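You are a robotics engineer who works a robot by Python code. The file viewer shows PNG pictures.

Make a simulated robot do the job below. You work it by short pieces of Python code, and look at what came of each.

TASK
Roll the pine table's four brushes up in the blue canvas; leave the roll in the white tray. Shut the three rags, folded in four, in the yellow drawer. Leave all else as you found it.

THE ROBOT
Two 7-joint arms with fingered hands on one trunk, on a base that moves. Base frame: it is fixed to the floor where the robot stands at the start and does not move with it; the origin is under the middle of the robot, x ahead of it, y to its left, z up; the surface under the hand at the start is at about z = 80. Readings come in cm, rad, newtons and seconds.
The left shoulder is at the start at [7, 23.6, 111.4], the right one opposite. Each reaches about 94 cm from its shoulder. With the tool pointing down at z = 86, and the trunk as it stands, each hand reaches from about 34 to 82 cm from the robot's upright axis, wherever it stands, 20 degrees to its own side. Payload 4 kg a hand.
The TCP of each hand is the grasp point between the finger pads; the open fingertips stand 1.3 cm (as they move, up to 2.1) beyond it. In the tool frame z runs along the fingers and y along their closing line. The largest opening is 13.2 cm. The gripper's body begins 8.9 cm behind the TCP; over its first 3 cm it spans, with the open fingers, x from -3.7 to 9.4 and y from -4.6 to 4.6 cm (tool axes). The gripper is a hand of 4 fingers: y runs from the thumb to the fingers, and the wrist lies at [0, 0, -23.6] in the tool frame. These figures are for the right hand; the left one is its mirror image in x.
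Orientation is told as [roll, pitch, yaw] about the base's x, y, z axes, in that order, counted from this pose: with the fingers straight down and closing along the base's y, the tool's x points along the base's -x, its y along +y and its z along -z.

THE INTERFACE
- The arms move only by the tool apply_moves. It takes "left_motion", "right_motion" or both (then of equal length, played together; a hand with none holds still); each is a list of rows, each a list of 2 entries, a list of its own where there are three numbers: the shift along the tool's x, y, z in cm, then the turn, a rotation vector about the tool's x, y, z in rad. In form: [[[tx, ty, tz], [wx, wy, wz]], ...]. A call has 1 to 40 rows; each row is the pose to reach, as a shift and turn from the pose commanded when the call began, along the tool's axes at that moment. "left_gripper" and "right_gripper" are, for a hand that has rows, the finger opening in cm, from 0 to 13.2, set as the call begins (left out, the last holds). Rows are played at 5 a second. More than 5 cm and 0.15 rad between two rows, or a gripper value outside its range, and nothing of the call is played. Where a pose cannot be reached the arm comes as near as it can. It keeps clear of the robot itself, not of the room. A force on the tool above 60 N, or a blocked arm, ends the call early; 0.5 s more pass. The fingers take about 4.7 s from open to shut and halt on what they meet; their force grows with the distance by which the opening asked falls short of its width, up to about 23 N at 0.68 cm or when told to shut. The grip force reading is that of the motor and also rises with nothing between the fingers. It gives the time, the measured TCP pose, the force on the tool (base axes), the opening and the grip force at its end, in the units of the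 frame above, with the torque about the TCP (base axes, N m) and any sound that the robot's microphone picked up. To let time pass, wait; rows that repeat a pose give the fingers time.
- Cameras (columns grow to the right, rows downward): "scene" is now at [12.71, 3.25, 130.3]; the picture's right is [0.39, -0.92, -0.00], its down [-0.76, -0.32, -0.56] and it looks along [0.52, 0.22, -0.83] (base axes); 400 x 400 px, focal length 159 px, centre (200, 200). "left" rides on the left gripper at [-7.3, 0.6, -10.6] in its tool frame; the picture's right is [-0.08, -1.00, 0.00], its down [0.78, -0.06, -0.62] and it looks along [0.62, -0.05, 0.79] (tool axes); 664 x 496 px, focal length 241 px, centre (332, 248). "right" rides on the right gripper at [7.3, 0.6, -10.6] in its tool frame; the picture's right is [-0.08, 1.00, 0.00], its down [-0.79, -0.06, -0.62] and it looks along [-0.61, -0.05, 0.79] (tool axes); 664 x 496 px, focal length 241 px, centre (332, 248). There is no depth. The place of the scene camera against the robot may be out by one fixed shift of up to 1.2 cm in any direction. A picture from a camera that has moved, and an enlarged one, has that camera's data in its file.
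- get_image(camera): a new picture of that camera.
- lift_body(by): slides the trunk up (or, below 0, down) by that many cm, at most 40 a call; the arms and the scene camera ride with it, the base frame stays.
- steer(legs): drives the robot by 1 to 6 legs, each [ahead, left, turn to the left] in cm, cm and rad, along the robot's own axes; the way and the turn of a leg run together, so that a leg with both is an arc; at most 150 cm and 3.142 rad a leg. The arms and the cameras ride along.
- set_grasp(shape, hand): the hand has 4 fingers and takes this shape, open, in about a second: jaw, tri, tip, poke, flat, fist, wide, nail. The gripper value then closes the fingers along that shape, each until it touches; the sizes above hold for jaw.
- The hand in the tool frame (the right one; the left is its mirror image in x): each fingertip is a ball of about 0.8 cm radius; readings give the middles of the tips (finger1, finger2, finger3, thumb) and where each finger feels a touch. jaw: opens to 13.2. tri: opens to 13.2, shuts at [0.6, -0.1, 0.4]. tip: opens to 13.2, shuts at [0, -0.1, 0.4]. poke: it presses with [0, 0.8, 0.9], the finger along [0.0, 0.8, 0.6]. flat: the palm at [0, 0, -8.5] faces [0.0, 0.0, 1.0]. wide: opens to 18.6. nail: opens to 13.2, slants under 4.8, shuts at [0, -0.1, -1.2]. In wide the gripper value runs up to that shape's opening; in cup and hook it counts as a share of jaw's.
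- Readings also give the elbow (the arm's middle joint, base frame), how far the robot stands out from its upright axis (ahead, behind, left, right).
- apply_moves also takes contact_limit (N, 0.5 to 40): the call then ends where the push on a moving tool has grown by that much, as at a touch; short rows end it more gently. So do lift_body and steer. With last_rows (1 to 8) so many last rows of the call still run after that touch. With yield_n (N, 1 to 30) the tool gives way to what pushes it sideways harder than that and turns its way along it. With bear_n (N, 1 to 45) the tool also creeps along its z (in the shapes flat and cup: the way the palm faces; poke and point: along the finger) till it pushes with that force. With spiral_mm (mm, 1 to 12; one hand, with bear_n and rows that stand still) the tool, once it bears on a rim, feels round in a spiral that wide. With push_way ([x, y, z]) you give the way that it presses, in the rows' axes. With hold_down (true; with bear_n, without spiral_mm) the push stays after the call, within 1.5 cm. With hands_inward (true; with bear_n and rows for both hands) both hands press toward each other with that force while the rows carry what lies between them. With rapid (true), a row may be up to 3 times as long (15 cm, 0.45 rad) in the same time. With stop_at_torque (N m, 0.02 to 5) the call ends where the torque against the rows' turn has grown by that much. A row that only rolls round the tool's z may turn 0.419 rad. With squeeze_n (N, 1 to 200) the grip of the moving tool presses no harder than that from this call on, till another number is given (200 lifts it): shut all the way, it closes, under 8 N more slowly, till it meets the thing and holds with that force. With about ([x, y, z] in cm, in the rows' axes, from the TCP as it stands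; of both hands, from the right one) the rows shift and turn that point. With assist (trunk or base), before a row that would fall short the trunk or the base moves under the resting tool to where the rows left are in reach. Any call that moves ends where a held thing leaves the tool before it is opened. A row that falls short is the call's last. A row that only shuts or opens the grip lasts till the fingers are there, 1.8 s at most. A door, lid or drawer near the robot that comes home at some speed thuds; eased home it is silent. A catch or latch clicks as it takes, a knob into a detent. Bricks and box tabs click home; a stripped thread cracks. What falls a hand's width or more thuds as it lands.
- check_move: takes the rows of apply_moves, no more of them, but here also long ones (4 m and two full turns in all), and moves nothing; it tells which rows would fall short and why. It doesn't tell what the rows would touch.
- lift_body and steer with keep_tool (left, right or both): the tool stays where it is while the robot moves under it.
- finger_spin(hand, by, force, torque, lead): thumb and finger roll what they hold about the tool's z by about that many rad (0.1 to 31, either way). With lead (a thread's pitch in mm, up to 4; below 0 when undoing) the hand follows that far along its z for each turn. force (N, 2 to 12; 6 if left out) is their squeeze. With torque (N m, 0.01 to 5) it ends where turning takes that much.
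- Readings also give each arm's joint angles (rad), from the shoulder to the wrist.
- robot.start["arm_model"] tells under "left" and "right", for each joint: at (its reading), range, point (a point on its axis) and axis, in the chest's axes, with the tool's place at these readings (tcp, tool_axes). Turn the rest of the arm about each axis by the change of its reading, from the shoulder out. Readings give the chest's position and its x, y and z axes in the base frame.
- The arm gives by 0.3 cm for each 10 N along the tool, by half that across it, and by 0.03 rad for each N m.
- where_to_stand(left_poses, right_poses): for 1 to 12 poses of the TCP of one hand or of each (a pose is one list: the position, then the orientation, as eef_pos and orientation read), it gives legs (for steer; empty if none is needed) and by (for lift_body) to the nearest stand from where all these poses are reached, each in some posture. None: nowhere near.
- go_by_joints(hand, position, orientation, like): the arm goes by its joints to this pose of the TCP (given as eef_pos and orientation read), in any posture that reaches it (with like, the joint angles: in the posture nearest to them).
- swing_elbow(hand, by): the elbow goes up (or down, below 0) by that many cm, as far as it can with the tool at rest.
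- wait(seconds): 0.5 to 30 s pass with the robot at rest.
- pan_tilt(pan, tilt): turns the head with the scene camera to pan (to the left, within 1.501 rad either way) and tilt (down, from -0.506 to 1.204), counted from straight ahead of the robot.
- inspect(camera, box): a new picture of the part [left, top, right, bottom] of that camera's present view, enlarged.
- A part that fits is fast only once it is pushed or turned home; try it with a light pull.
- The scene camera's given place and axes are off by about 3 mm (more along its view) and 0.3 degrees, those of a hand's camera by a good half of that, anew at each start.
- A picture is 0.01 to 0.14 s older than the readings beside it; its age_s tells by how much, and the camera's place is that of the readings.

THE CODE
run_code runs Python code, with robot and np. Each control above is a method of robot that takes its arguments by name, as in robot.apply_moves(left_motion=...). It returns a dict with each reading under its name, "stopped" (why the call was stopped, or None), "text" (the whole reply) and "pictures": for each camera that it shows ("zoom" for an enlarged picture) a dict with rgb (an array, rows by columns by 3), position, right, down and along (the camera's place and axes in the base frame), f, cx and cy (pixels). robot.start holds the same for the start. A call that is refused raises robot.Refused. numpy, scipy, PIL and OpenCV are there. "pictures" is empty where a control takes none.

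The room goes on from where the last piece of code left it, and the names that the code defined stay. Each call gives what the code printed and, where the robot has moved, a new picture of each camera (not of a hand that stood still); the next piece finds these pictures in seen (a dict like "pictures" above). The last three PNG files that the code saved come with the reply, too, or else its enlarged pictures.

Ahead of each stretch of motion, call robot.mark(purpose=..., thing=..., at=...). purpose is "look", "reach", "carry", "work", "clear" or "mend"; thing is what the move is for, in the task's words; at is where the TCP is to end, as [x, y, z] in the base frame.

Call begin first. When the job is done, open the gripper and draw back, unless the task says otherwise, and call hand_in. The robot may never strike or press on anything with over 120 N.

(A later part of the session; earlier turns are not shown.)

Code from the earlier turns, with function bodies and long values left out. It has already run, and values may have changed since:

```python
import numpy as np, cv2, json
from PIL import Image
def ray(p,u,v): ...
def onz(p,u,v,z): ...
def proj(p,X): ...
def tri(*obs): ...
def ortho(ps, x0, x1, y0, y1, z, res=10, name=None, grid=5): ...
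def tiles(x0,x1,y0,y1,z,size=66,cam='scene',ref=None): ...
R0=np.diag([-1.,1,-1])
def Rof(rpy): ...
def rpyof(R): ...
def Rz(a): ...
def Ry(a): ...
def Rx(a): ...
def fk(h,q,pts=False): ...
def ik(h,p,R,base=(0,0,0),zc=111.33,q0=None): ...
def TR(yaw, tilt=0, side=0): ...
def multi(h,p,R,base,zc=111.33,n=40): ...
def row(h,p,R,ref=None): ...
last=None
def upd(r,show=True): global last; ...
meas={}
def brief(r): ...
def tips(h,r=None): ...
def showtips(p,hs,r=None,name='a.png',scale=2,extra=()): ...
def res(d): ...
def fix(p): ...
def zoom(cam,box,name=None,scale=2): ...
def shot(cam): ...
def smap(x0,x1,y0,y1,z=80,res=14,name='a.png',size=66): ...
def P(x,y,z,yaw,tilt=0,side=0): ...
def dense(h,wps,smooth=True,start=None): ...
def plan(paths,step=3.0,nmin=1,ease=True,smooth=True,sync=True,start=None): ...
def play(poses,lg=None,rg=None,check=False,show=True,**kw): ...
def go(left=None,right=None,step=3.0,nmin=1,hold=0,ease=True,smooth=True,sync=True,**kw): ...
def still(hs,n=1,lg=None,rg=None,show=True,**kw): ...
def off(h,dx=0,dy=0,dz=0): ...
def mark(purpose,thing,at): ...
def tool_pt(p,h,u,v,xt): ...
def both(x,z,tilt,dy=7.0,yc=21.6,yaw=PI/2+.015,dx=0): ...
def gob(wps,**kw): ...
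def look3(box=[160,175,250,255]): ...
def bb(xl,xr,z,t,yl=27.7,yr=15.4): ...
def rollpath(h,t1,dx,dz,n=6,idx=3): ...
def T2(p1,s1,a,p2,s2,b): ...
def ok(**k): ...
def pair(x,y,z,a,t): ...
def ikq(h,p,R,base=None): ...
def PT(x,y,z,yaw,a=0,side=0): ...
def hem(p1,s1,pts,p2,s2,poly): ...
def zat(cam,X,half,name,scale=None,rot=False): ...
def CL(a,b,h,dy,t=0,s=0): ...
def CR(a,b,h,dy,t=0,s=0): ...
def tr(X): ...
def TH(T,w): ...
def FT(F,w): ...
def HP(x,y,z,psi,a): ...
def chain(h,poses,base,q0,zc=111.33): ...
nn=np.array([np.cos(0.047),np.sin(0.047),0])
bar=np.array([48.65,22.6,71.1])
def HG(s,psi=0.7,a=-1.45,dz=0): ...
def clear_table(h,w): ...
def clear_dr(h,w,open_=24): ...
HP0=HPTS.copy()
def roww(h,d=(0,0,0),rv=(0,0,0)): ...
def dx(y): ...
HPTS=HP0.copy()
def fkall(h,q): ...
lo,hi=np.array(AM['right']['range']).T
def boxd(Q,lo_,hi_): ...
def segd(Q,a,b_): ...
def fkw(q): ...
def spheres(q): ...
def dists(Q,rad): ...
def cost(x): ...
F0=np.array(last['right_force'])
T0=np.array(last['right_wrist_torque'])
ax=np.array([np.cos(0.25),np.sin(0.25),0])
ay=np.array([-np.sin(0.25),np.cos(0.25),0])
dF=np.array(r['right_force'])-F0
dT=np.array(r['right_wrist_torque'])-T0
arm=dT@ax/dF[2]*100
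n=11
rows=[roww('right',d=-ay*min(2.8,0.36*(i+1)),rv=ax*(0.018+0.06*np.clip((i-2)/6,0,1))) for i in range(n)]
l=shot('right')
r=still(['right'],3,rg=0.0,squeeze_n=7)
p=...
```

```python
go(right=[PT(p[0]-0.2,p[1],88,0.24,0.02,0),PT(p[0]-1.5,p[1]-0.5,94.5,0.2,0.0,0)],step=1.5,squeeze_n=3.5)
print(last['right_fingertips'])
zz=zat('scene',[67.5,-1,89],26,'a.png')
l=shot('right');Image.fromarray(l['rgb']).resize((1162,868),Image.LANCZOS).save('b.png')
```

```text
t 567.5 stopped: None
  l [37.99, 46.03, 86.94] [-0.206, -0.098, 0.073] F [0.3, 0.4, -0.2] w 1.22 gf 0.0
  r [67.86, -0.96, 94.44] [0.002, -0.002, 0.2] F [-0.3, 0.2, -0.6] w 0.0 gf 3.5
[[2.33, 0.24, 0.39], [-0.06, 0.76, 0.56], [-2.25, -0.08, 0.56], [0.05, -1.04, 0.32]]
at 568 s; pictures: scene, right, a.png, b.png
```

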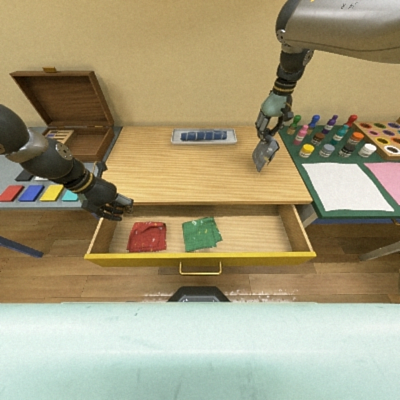

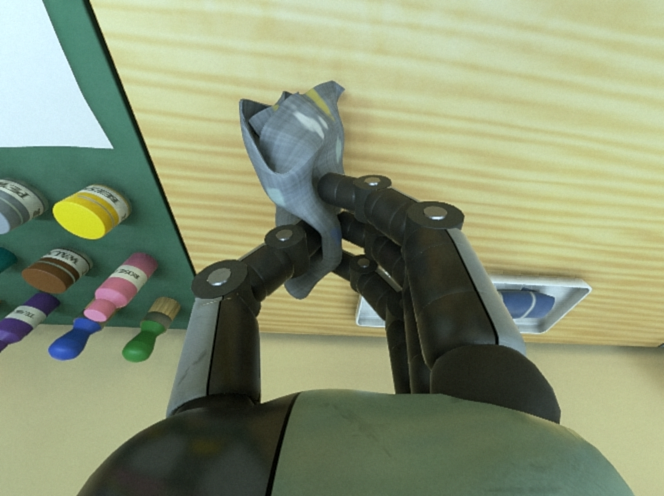

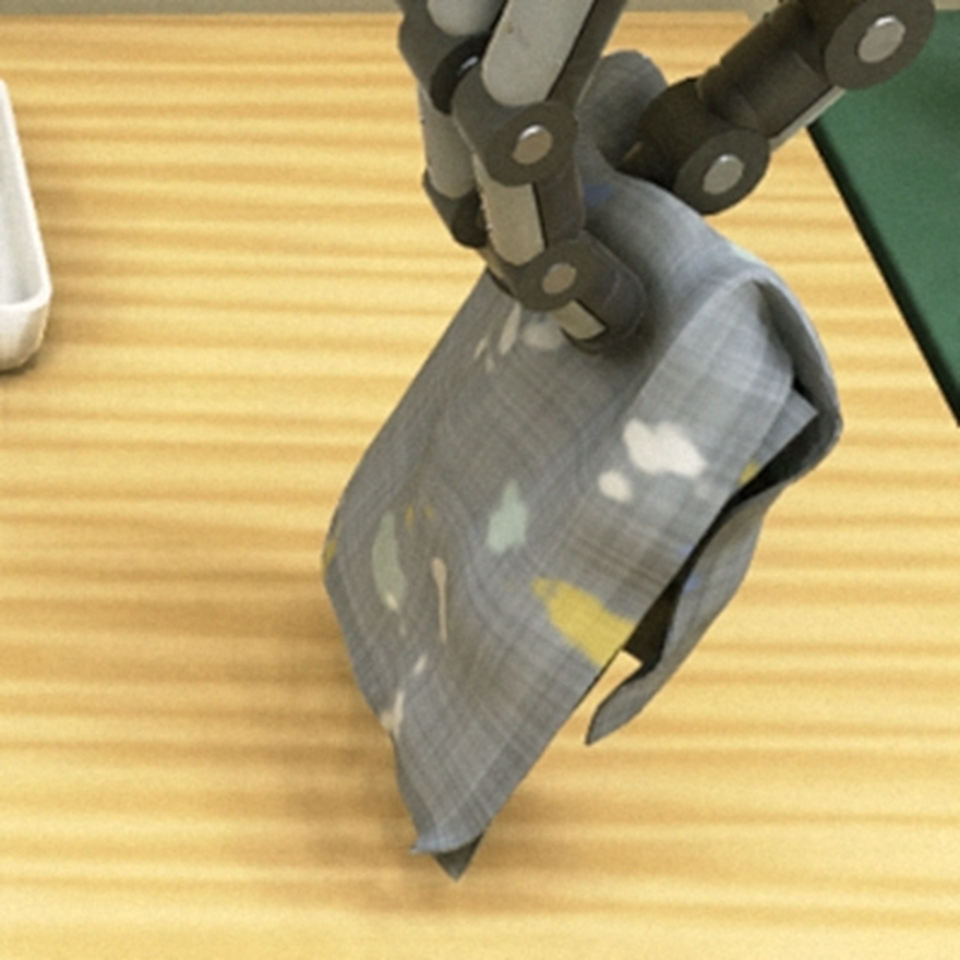

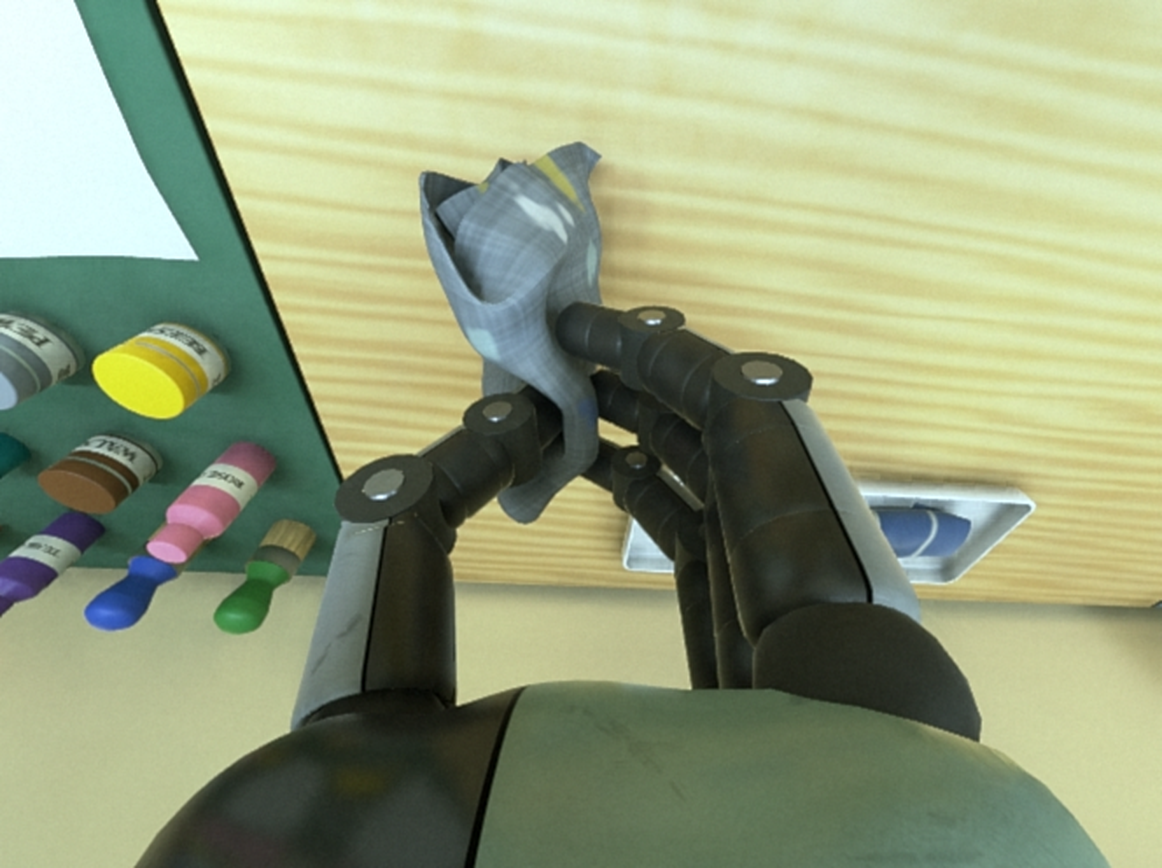

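```python
zr=zoom('right',[210,60,390,194],'a.png',1.5)
def dxr(y): return 47.65-0.047*(y-22.5)-9.3
def wg(sd,xo=0):
    return [PT(54,-4.5,94.3,0.12,0,-0.05),PT(42.5,-8.5,93,0.05,0,-0.13),PT(dxr(-10)+xo,-10,86,0.047,0,-0.18),PT(dxr(-8.8)+xo,-8.8,81,0.047,-0.05,sd),
    PT(dxr(-4.5)+xo,-4.5,77.3,0.047,-0.18,sd),PT(dxr(0.5)+xo,0.5,73.6,0.047,-0.36,sd),PT(dxr(4.5)+xo,4.5,70.7,0.047,-0.52,sd),PT(dxr(7.3)+xo,7.3,69.1,0.047,-0.62,sd)]
HPTS[4:6,1]=5.3;HPTS[0,1]=-5.5;HPTS[1,1]=-1.8;HPTS[6,1]=1.4
for sd in(-0.1,-0.16,-0.22):
    for xo in(-0.5,0,0.7,1.4):
        print(sd,xo,clear_dr('right',wg(sd,xo)))
print(ok(right=wg(-0.16,0.3)))
HPTS=HP0.copy()
```

```text
-0.1 -0.5 [2.9, 0.0, 5.3, 1.6]
-0.1 0 [2.4, 0.5, 5.3, 1.6]
-0.1 0.7 [1.7, 1.2, 5.3, 1.6]
-0.1 1.4 [1.0, 1.9, 5.3, 1.6]
-0.16 -0.5 [2.1, 0.6, 5.3, 1.8]
-0.16 0 [1.6, 1.1, 5.3, 1.8]
-0.16 0.7 [0.9, 1.8, 5.3, 1.8]
-0.16 1.4 [0.2, 2.5, 5.3, 1.8]
-0.22 -0.5 [1.4, 1.3, 5.3, 1.7]
-0.22 0 [0.9, 1.8, 5.3, 1.7]
-0.22 0.7 [0.2, 2.5, 5.3, 1.7]
-0.22 1.4 [0.0, 3.2, 5.3, 1.7]
True
at 569 s; pictures: scene, a.png
```

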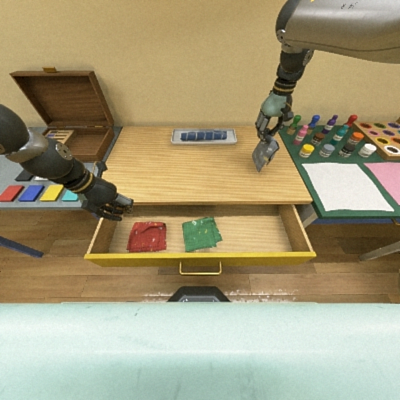

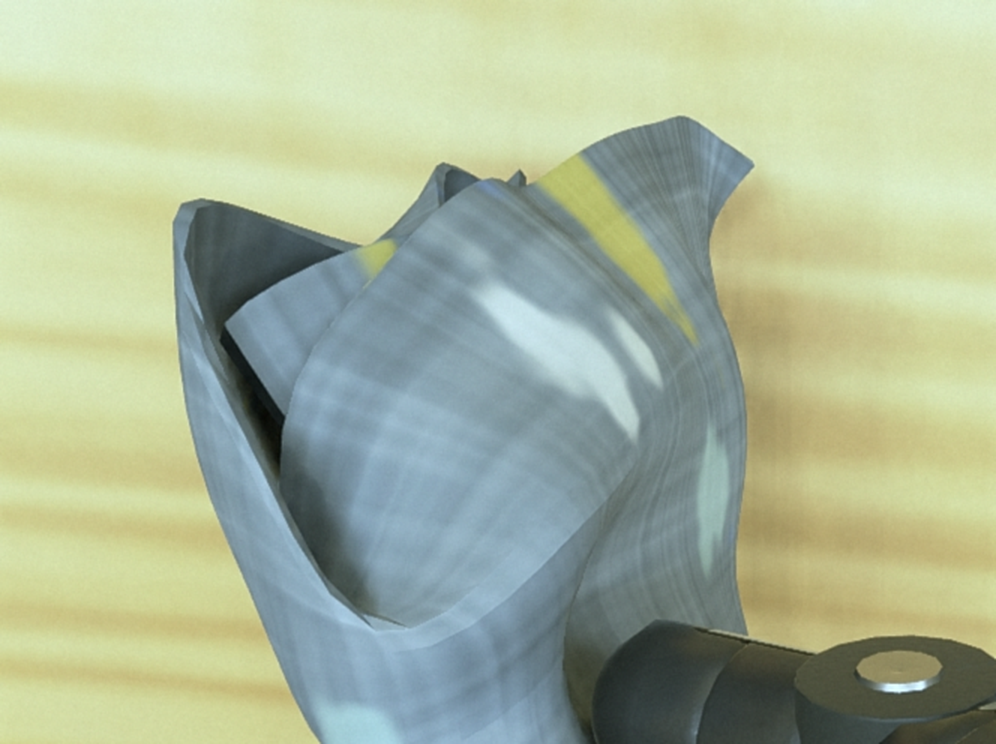

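```python
wa=wg(-0.18,0.0)
if ok(right=wa):
    mark('carry','grey rag',wa[-1][0])
    go(right=wa,step=2.2)
    zz=zat('scene',[39,3,67],34,'a.png')
    l=shot('right');Image.fromarray(l['rgb']).resize((1162,868),Image.LANCZOS).save('b.png')
```

```text
t 575.7 stopped: None
  l [38.0, 46.02, 86.93] [-0.206, -0.098, 0.073] F [0.2, 0.4, 0.0] w 1.22 gf 0.0
  r [38.99, 7.22, 69.06] [-0.627, 0.146, -0.059] F [0.9, 1.4, 0.0] w 0.0 gf 3.7
at 576 s; pictures: scene, right, a.png, b.png
```

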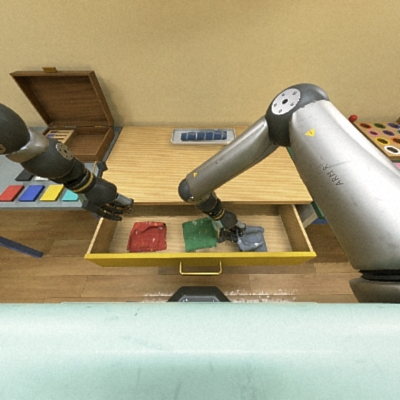

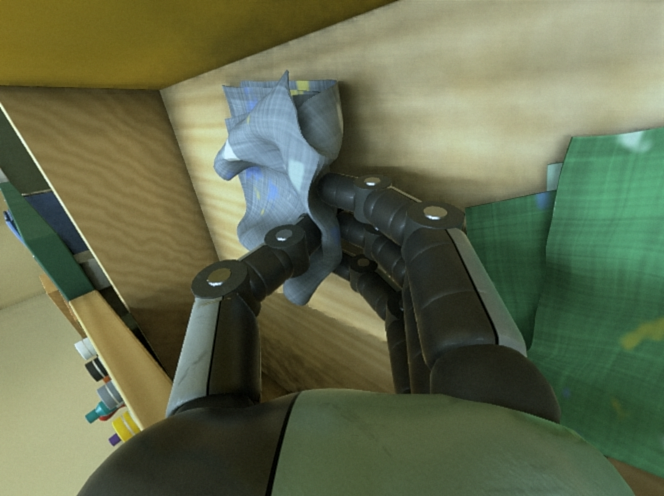

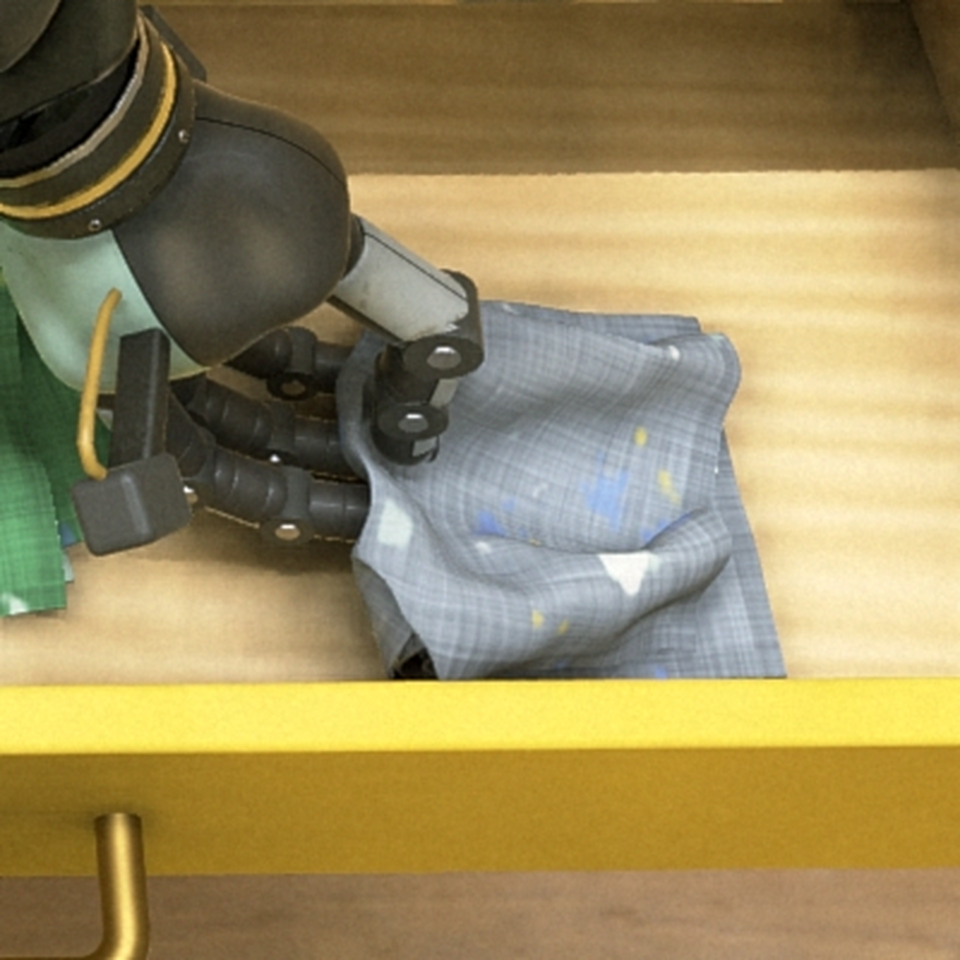

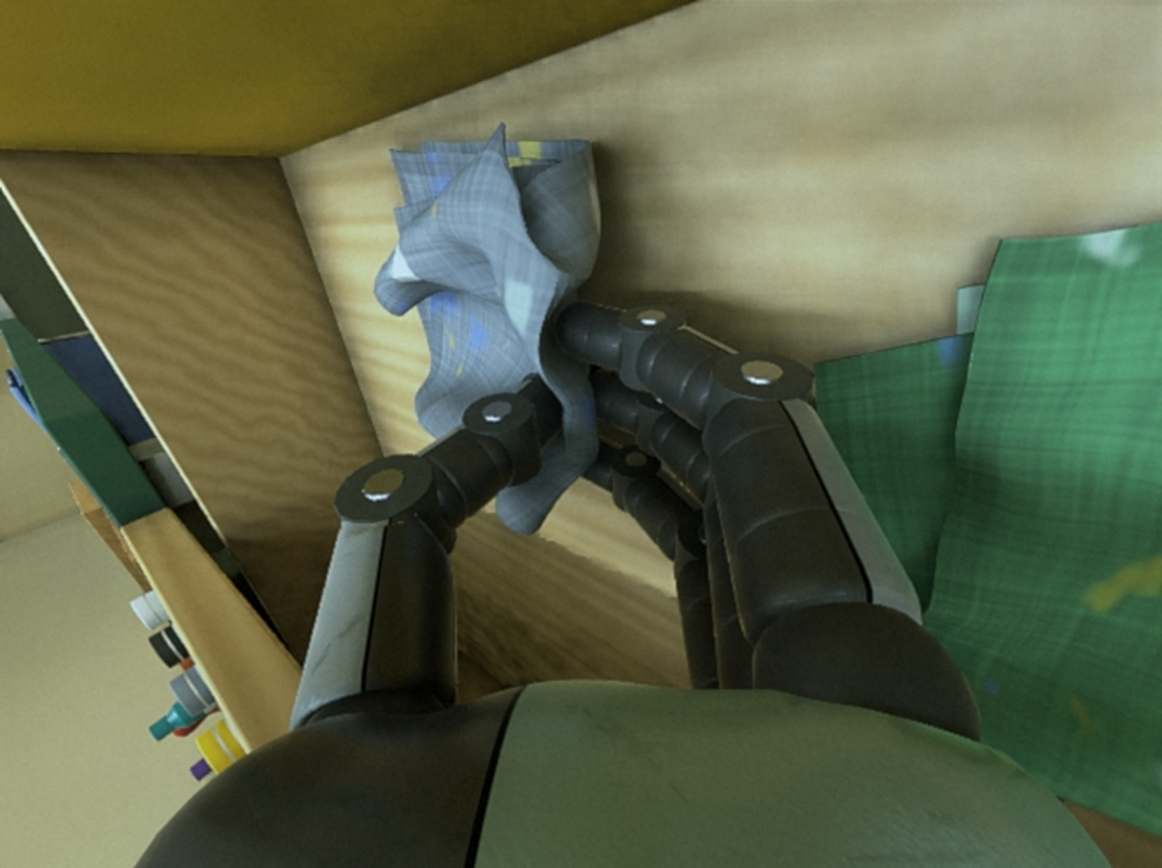

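```python
HPTS[4:6,1]=5.7;HPTS[0,1]=-5.9;HPTS[1,1]=-2.4
w2=[PT(38.95,9.4,70.8,0.047,-0.55,-0.18),PT(38.8,10.8,74,0.047,-0.42,-0.18),PT(38.6,11.5,80,0.047,-0.25,-0.18)]
c=clear_dr('right',w2);g=ok(right=w2);print(c,g)
HPTS=HP0.copy()
if g and min(c)>0.5:
    mark('clear','grey rag',w2[-1][0])
    still(['right'],2,rg=2.8,show=False)
    go(right=w2,step=1.5)
    T=smap(27,51,-12,32,z=67,res=22,name='a.png',size=40)
    l=shot('right');Image.fromarray(l['rgb']).resize((1162,868),Image.LANCZOS).save('b.png')
    zr=zat('right',[38,2,67],110,'c.png')
```

```text
[1.4, 1.3, 19.2, 1.6] True
t 579.4 stopped: None
  l [38.0, 46.04, 86.92] [-0.206, -0.098, 0.073] F [0.4, 0.4, -0.1] w 1.22 gf 0.1
  r [38.62, 11.57, 79.98] [-0.257, 0.178, 0.005] F [0.8, 0.4, -0.2] w 2.75 gf 0.0
at 579 s; pictures: scene, right, a.png, b.png, c.png
```

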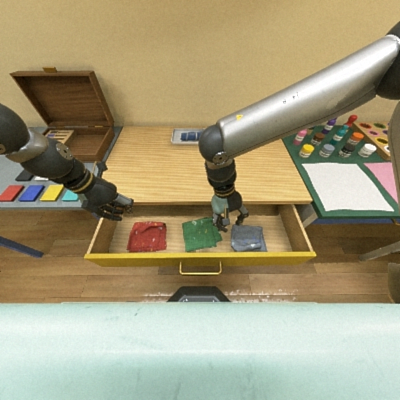

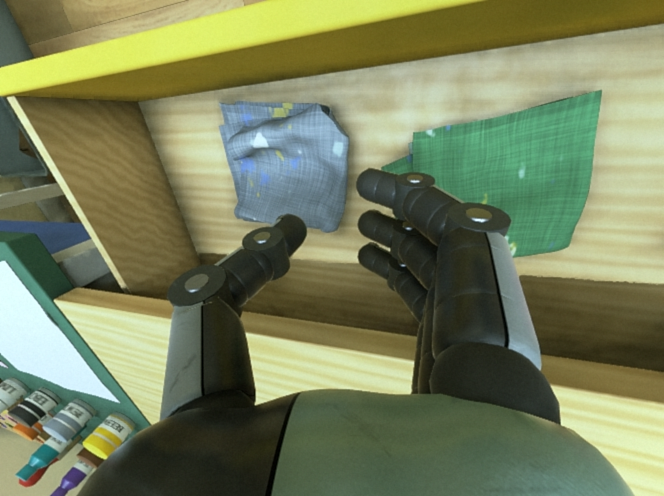

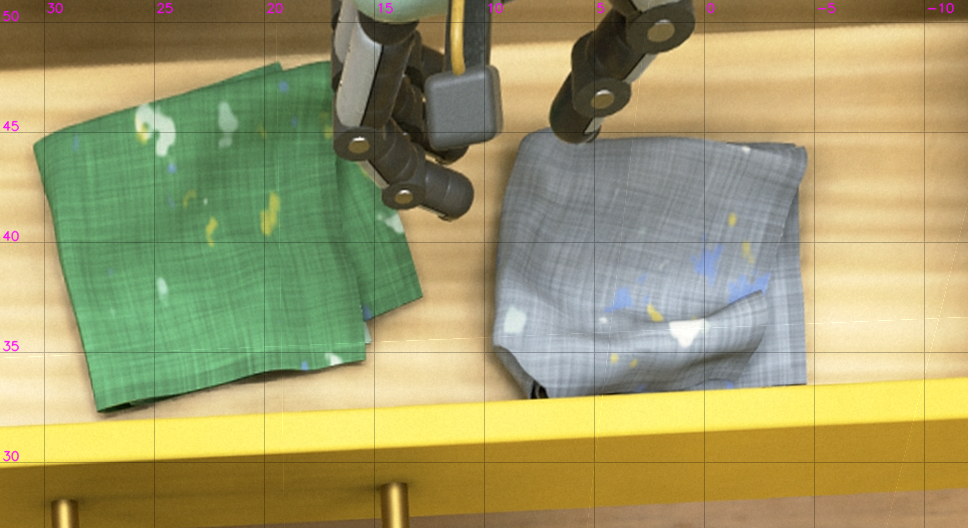

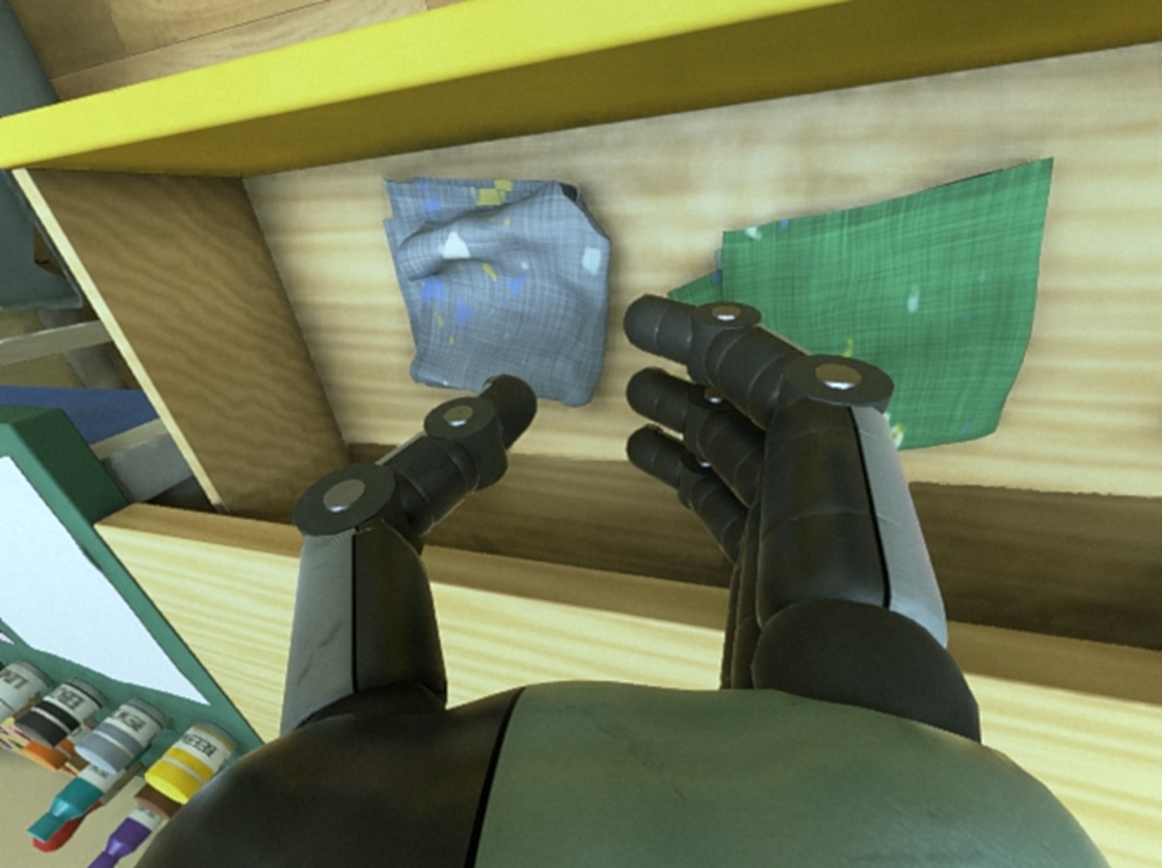

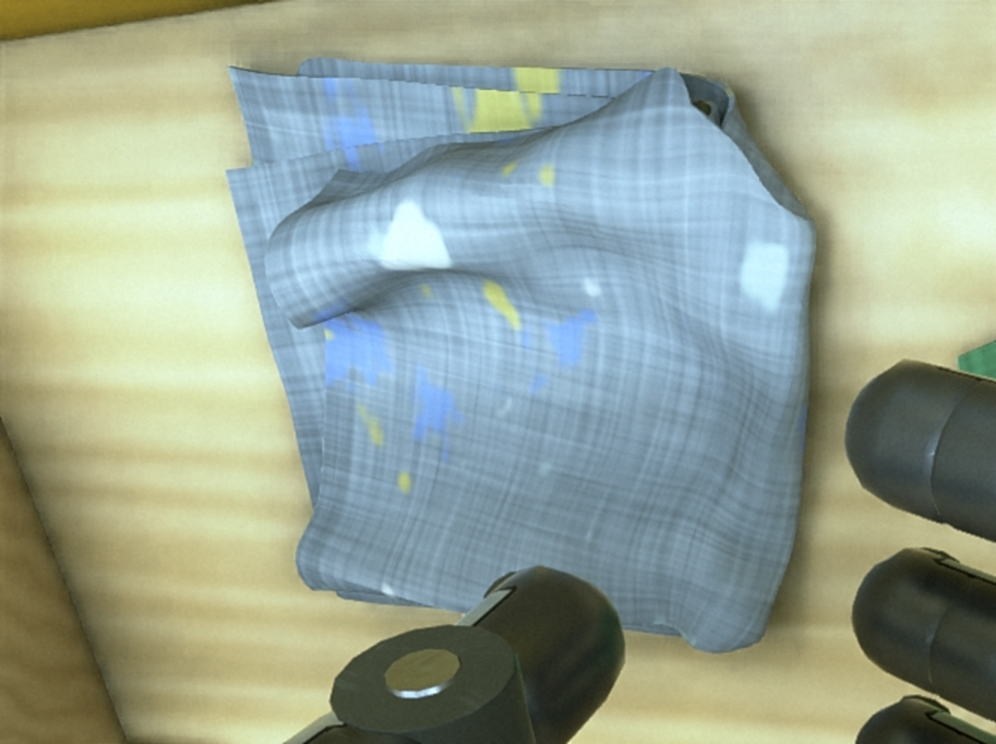

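```python
zs=zat('scene',[38,2,67],22,'a.png')
ortho([zr],27,49,-9,14,66.7,36,'b.png')
zl=zat('left',[38,43,67],100,'c.png')
print(zs['rgb'].shape,zr['rgb'].shape,zl['rgb'].shape)
```

```text
(400, 400, 3) (496, 664, 3) (496, 664, 3)
at 579 s; pictures: a.png, b.png, c.png
```

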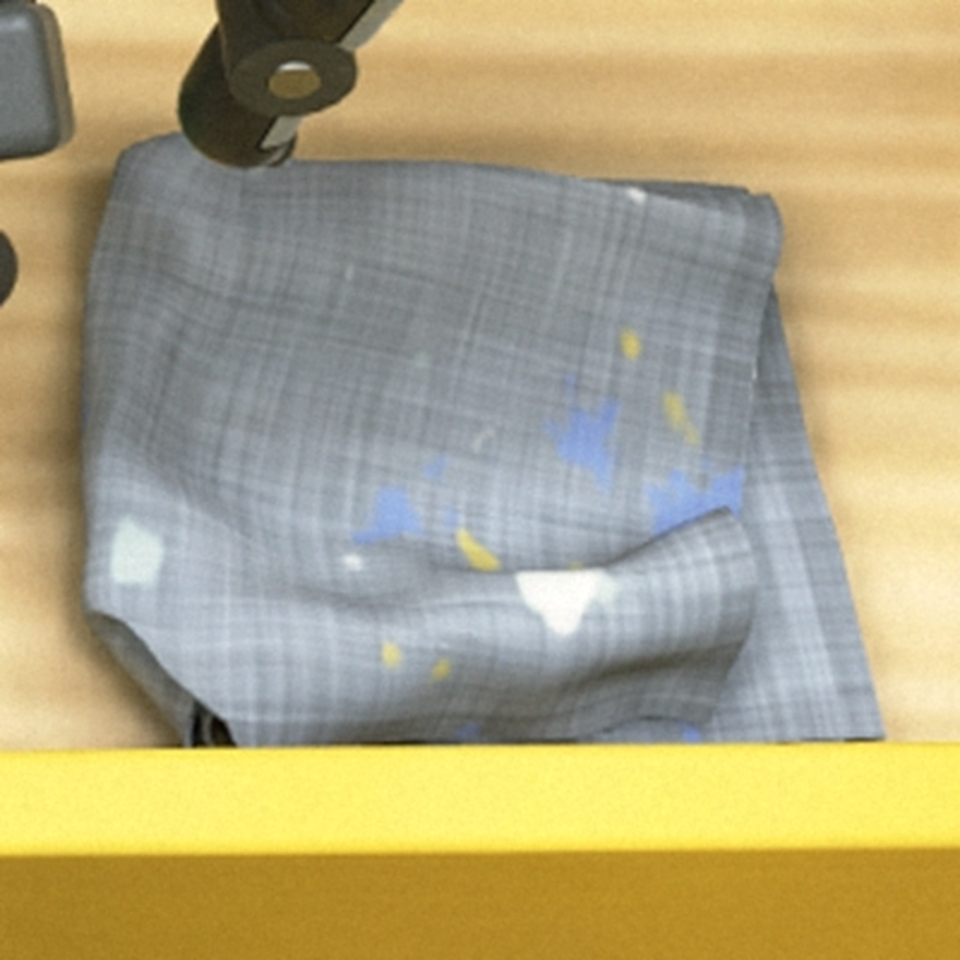

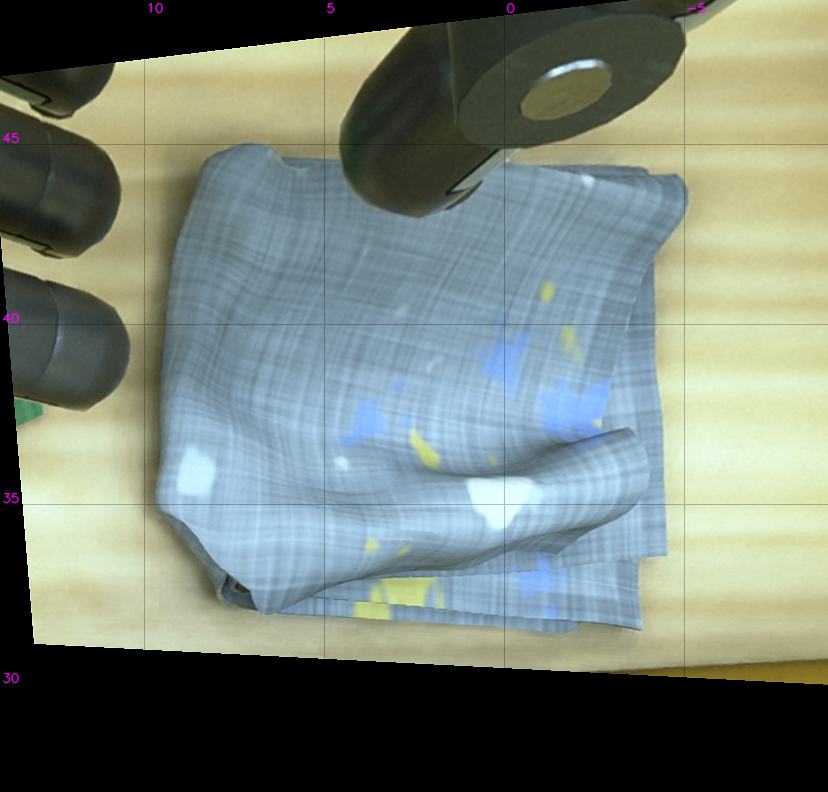

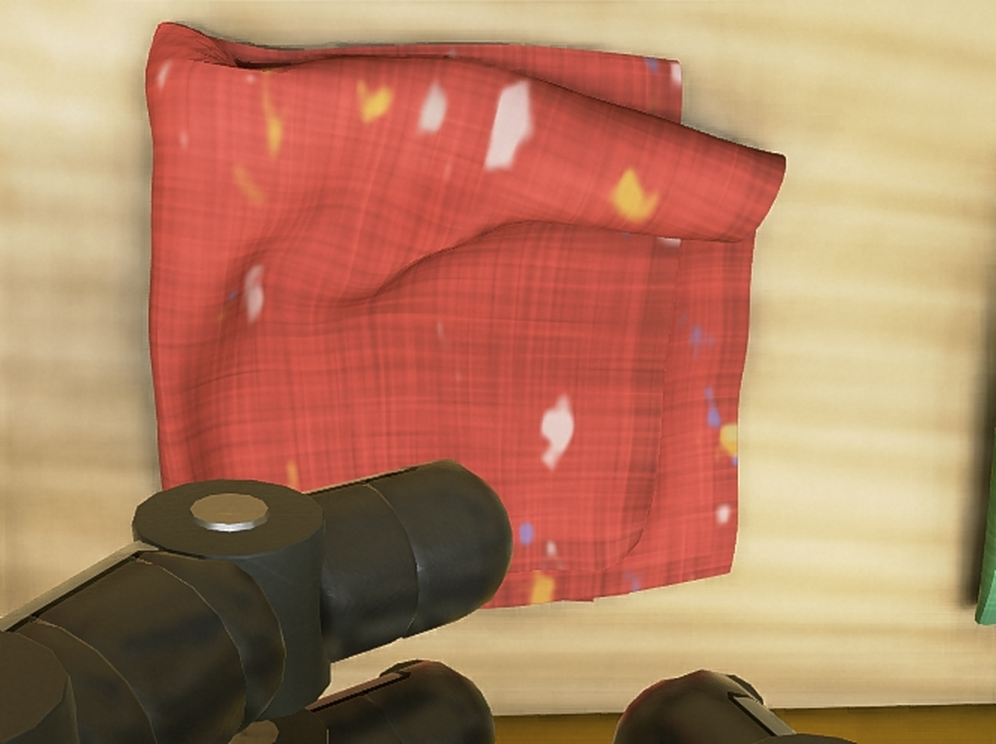

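```python
for nm,a_,b_ in [('white',(562,632),(408,203)),('ruck end',(727,508),(302,327)),('pale',(135,553),(765,276)),('dimple',(88,607),(812,218)),('yel',(391,654),(546,176)),('L3 corner',(884,738),(227,170)),('far white',(637,195),(387,589)),('yellow flat',(630,344),(404,482))]:
    print(nm,T2(zs,2.4,a_,zr,1.5,b_))
zs2=zat('scene',[38,43,67],22,'a.png')
zs3=zat('scene',[40,22,67],22,'b.png')
zl3=zat('left',[40,22,67],70,'c.png')
```

```text
white (array([34.25,  1.82, 69.66]), 0.09)
ruck end (array([36.81, -1.67, 69.14]), 0.14)
pale (array([35.64,  9.09, 69.09]), 0.06)
dimple (array([34.61, 10.02, 69.1 ]), 0.07)
yel (array([33.81,  4.83, 69.5 ]), 0.08)
L3 corner (array([33.64, -4.77, 66.49]), 0.11)
far white (array([43.53, -1.5 , 68.03]), 0.15)
yellow flat (array([41.02, -1.31, 66.7 ]), 0.13)
at 579 s; pictures: a.png, b.png, c.png
```

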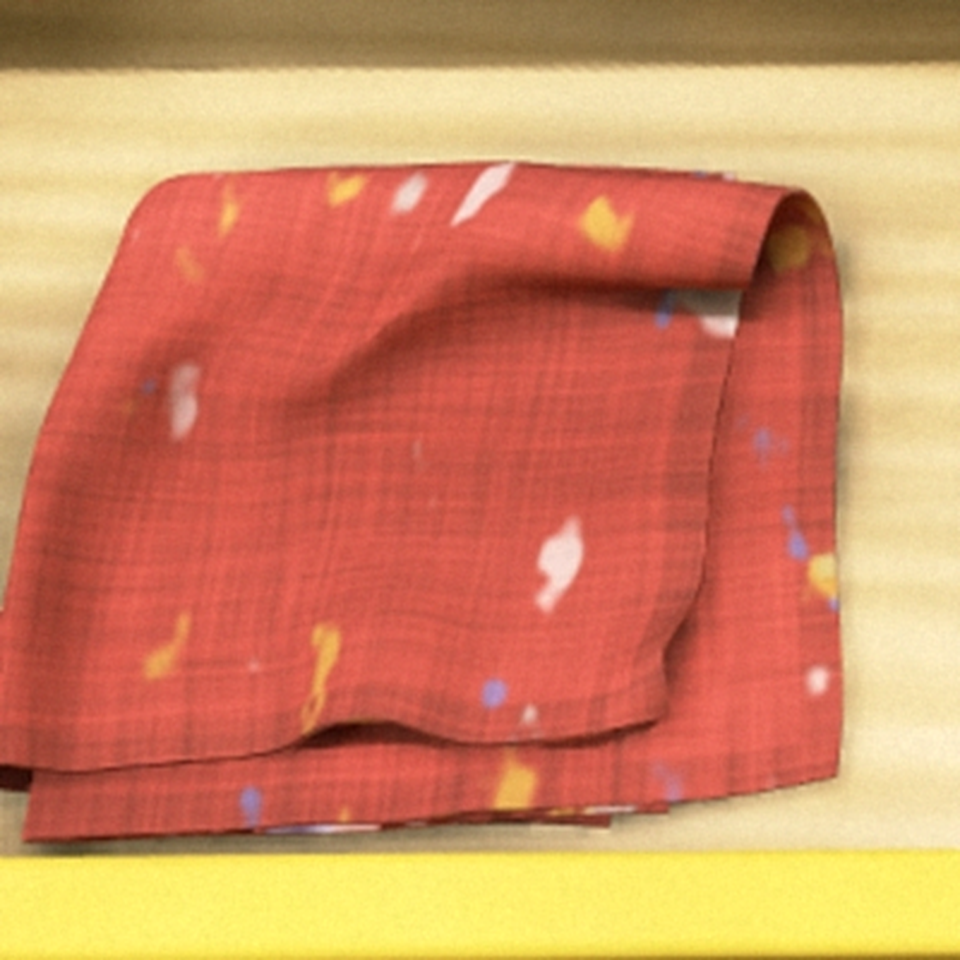

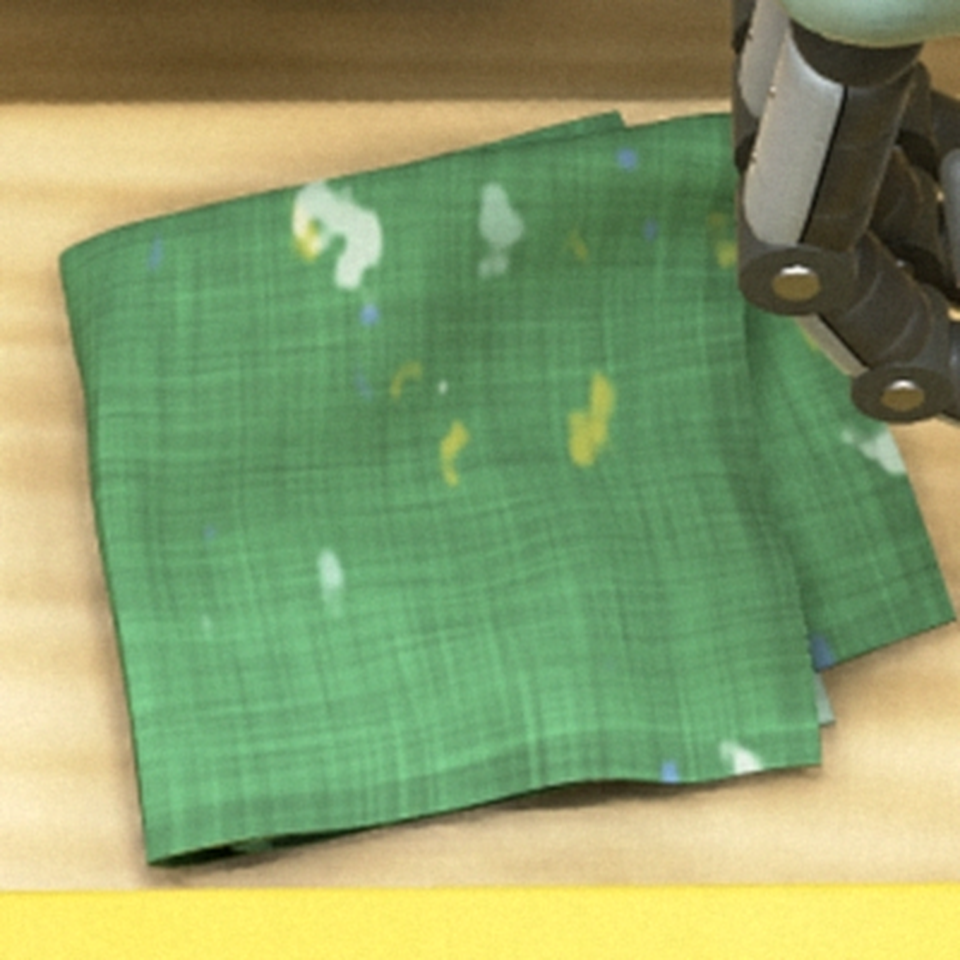

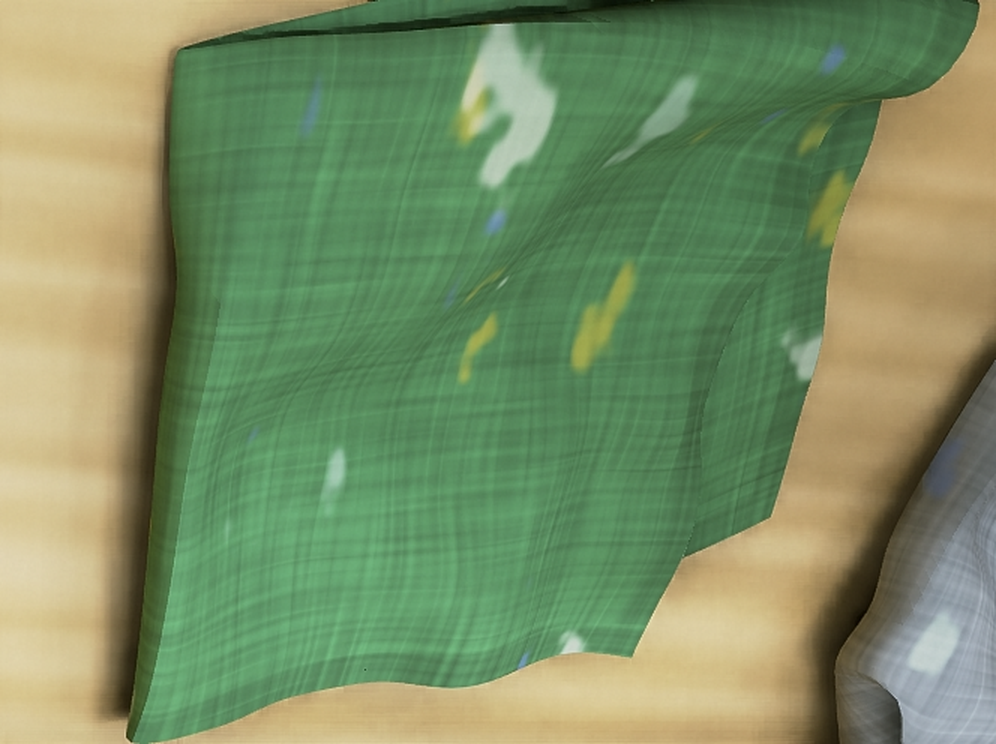

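```python
qn=np.array(last['right_joint angles']);print(qn,nn,bar)
b=last['robot x, y, heading']
def OR(th,psi,roll):
    # axis tilted th from straight down toward azimuth psi (from the drawer's way); roll about the axis from the yaw-0 hand
    Rt=Rz(0.047+psi)@Ry(-th)@Rz(-psi)
    return Rt@Rz(roll)@R0
print(OR(0.8,0,0)[:,2],OR(0.8,0,0)[:,0])
res=[]
for dz in(0,12):
  for th in(0.5,0.7,0.9,1.1):
    for psi in(0,0.3,0.6,0.9):
      for roll in(-0.4,0,0.4,0.8):
        R=OR(th,psi,roll)
        q,e=ik('right',[26.5,5,70],R,b,111.38+dz,[1.2,1.2,-2.0,2.3,-0.3,0.3,0.0])
        mg=np.minimum(q-lo,hi-q).min()
        if e<0.2: res.append((round(float(mg),2),dz,th,psi,roll,q.round(2)))
for r_ in sorted([r_ for r_ in res if r_[1]==0],key=lambda a:-a[0])[:16]: print(r_)
for r_ in sorted([r_ for r_ in res if r_[1]==12],key=lambda a:-a[0])[:8]: print(r_)
```

```text
[ 2.01  0.22 -2.11  2.03 -1.23  0.41  1.7 ] [1.   0.05 0.  ] [48.65 22.6  71.1 ]
[ 0.72  0.03 -0.7 ] [-0.7  -0.03 -0.72]
(0.17, 0, 1.1, 0.9, -0.4, array([ 0.74,  1.47, -2.29,  2.35,  0.64,  0.08,  0.2 ]))
(0.17, 0, 1.1, 0.9, 0, array([ 0.74,  1.47, -2.3 ,  2.35,  0.64,  0.08, -0.2 ]))
(0.17, 0, 1.1, 0.9, 0.4, array([ 0.75,  1.47, -2.3 ,  2.35,  0.64,  0.08, -0.6 ]))
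(0.17, 0, 1.1, 0.9, 0.8, array([ 0.75,  1.47, -2.31,  2.35,  0.64,  0.08, -1.  ]))
(0.13, 0, 1.1, 0.6, -0.4, array([ 0.38,  1.27, -2.19,  2.39,  1.1 , -0.08, -0.22]))
(0.13, 0, 1.1, 0.6, 0, array([ 0.39,  1.27, -2.2 ,  2.39,  1.1 , -0.08, -0.62]))
(0.13, 0, 1.1, 0.6, 0.4, array([ 0.39,  1.27, -2.2 ,  2.39,  1.1 , -0.08, -1.02]))
(0.13, 0, 1.1, 0.6, 0.8, array([ 0.4 ,  1.27, -2.21,  2.39,  1.11, -0.08, -1.42]))
(0.04, 0, 0.9, 0.9, -0.4, array([ 1.09,  1.53, -2.53,  2.47,  0.43, -0.19,  0.24]))
(0.04, 0, 0.9, 0.9, 0, array([ 1.09,  1.53, -2.53,  2.47,  0.43, -0.19, -0.16]))
(0.04, 0, 0.9, 0.9, 0.4, array([ 1.09,  1.53, -2.53,  2.47,  0.43, -0.19, -0.56]))
(0.04, 0, 0.9, 0.9, 0.8, array([ 1.1 ,  1.53, -2.53,  2.47,  0.43, -0.19, -0.96]))
(0.04, 0, 1.1, 0, -0.4, array([-0.5 ,  0.75, -1.37,  2.37,  1.43, -0.12, -1.2 ]))
(0.04, 0, 1.1, 0, 0, array([-0.5 ,  0.75, -1.37,  2.37,  1.43, -0.12, -1.6 ]))
(0.04, 0, 1.1, 0, 0.4, array([-0.5 ,  0.75, -1.37,  2.37,  1.43, -0.12, -2.  ]))
(0.04, 0, 1.1, 0, 0.8, array([-0.5 ,  0.75, -1.37,  2.37,  1.43, -0.12, -2.4 ]))
(0.52, 12, 1.1, 0.9, -0.4, array([ 0.41,  1.17, -2.05,  1.94,  0.76,  0.15,  0.31]))
(0.49, 12, 1.1, 0.9, 0, array([ 0.43,  1.17, -2.08,  1.94,  0.78,  0.15, -0.08]))
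(0.46, 12, 1.1, 0.9, 0.4, array([ 0.45,  1.16, -2.11,  1.93,  0.79,  0.14, -0.48]))
(0.43, 12, 1.1, 0.9, 0.8, array([ 0.47,  1.15, -2.14,  1.93,  0.8 ,  0.14, -0.87]))
(0.42, 12, 0.9, 0.9, -0.4, array([ 0.56,  1.23, -2.12,  2.1 ,  0.6 , -0.11,  0.29]))
(0.42, 12, 0.9, 0.9, 0, array([ 0.58,  1.22, -2.14,  2.09,  0.61, -0.12, -0.1 ]))
(0.4, 12, 0.9, 0.6, -0.4, array([ 0.34,  1.11, -2.05,  2.11,  0.95, -0.3 , -0.04]))
(0.4, 12, 0.9, 0.6, 0, array([ 0.29,  1.12, -1.99,  2.12,  0.92, -0.29, -0.45]))
at 579 s; pictures: none, as the robot has not moved
```

```python
HS2=np.array([[2.3,0,.3,.8],[0,.9,.6,.8],[-2.3,0,.3,.8],[0,-.9,.35,.8],[2.3,2.4,-1.2,1.0],[-2.3,2.4,-1.2,1.0],[0,-2.9,-1.3,1.1],[2.3,4.2,-4.2,1.1],[-2.3,4.2,-4.2,1.1],[0,-4.6,-4.5,1.2],
  [0,0,-12,5.0],[-4.3,0,-11,1.6],[-4.3,0,-14,1.6],[8,0,-11,2.6],[0,0,-19,4.5],[0,0,-24,5],[0,0,-31,5.5]])
nn=np.array([np.cos(0.047),np.sin(0.047),0]);tt=np.array([-nn[1],nn[0],0])
P0=np.array([52.2,22.6,0])   # a point of the shut drawer's face
def dloc(Q): return np.c_[(Q-P0)@nn,(Q-P0)@tt,Q[:,2]]
def push(s,th,psi,lat=-17,z=69.5,gap=0):
    R=OR(th,psi,0);lead=((HS2[:,:3]@R.T)@nn+HS2[:,3]);k=int(lead.argmax())
    return (P0+nn*(-s-gap-lead[k])+tt*lat+[0,0,z],R),k
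def clr(pose,s):
    L=dloc(HS2[:,:3]@pose[1].T+pose[0]);rad=HS2[:,3]
    return [round(float(d.min()),1) for d in(boxd(L,[-4.55,-60,77.7],[50,60,79.9])-rad,boxd(L,[-s,-39,63],[-s+1.6,39,77.4])-rad,boxd(L,[-s-4.6,-8.8,70.4],[-s,7.5,71.8])-rad)]
q=np.array([0.34,1.11,-2.05,2.11,0.95,-0.3,-0.04])
for s,th,psi in[(24.5,0.92,0.55),(18,0.95,0.5),(12,1.0,0.45),(6,1.05,0.4),(0,1.1,0.35)]:
    po,k=push(s,th,psi);q,e=ik('right',*po,b,111.38+14,q);print(s,po[0].round(1),k,clr(po,s),q.round(2),round(e,2))
zz=zat('scene',[26,12,71],40,'a.png')
```

```text
24.5 [25.9  4.3 69.5] 2 [21.0, 0.0, 5.3] [ 0.31  1.03 -2.08  2.    1.05 -0.27 -0.44] 0.0
18 [32.4  4.7 69.5] 2 [15.0, 0.0, 5.2] [ 0.4   1.02 -2.02  1.96  0.96 -0.34 -0.38] 0.0
12 [38.5  4.9 69.5] 2 [9.8, -0.0, 5.2] [ 0.47  0.97 -1.97  1.89  0.91 -0.37 -0.33] 0.0
6 [44.6  5.2 69.5] 2 [5.3, -0.0, 5.1] [ 0.53  0.92 -1.91  1.79  0.86 -0.39 -0.27] 0.0
0 [50.8  5.5 69.5] 2 [2.1, -0.0, 4.9] [ 0.58  0.84 -1.86  1.66  0.81 -0.4  -0.23] 0.0
at 579 s; pictures: a.png
```

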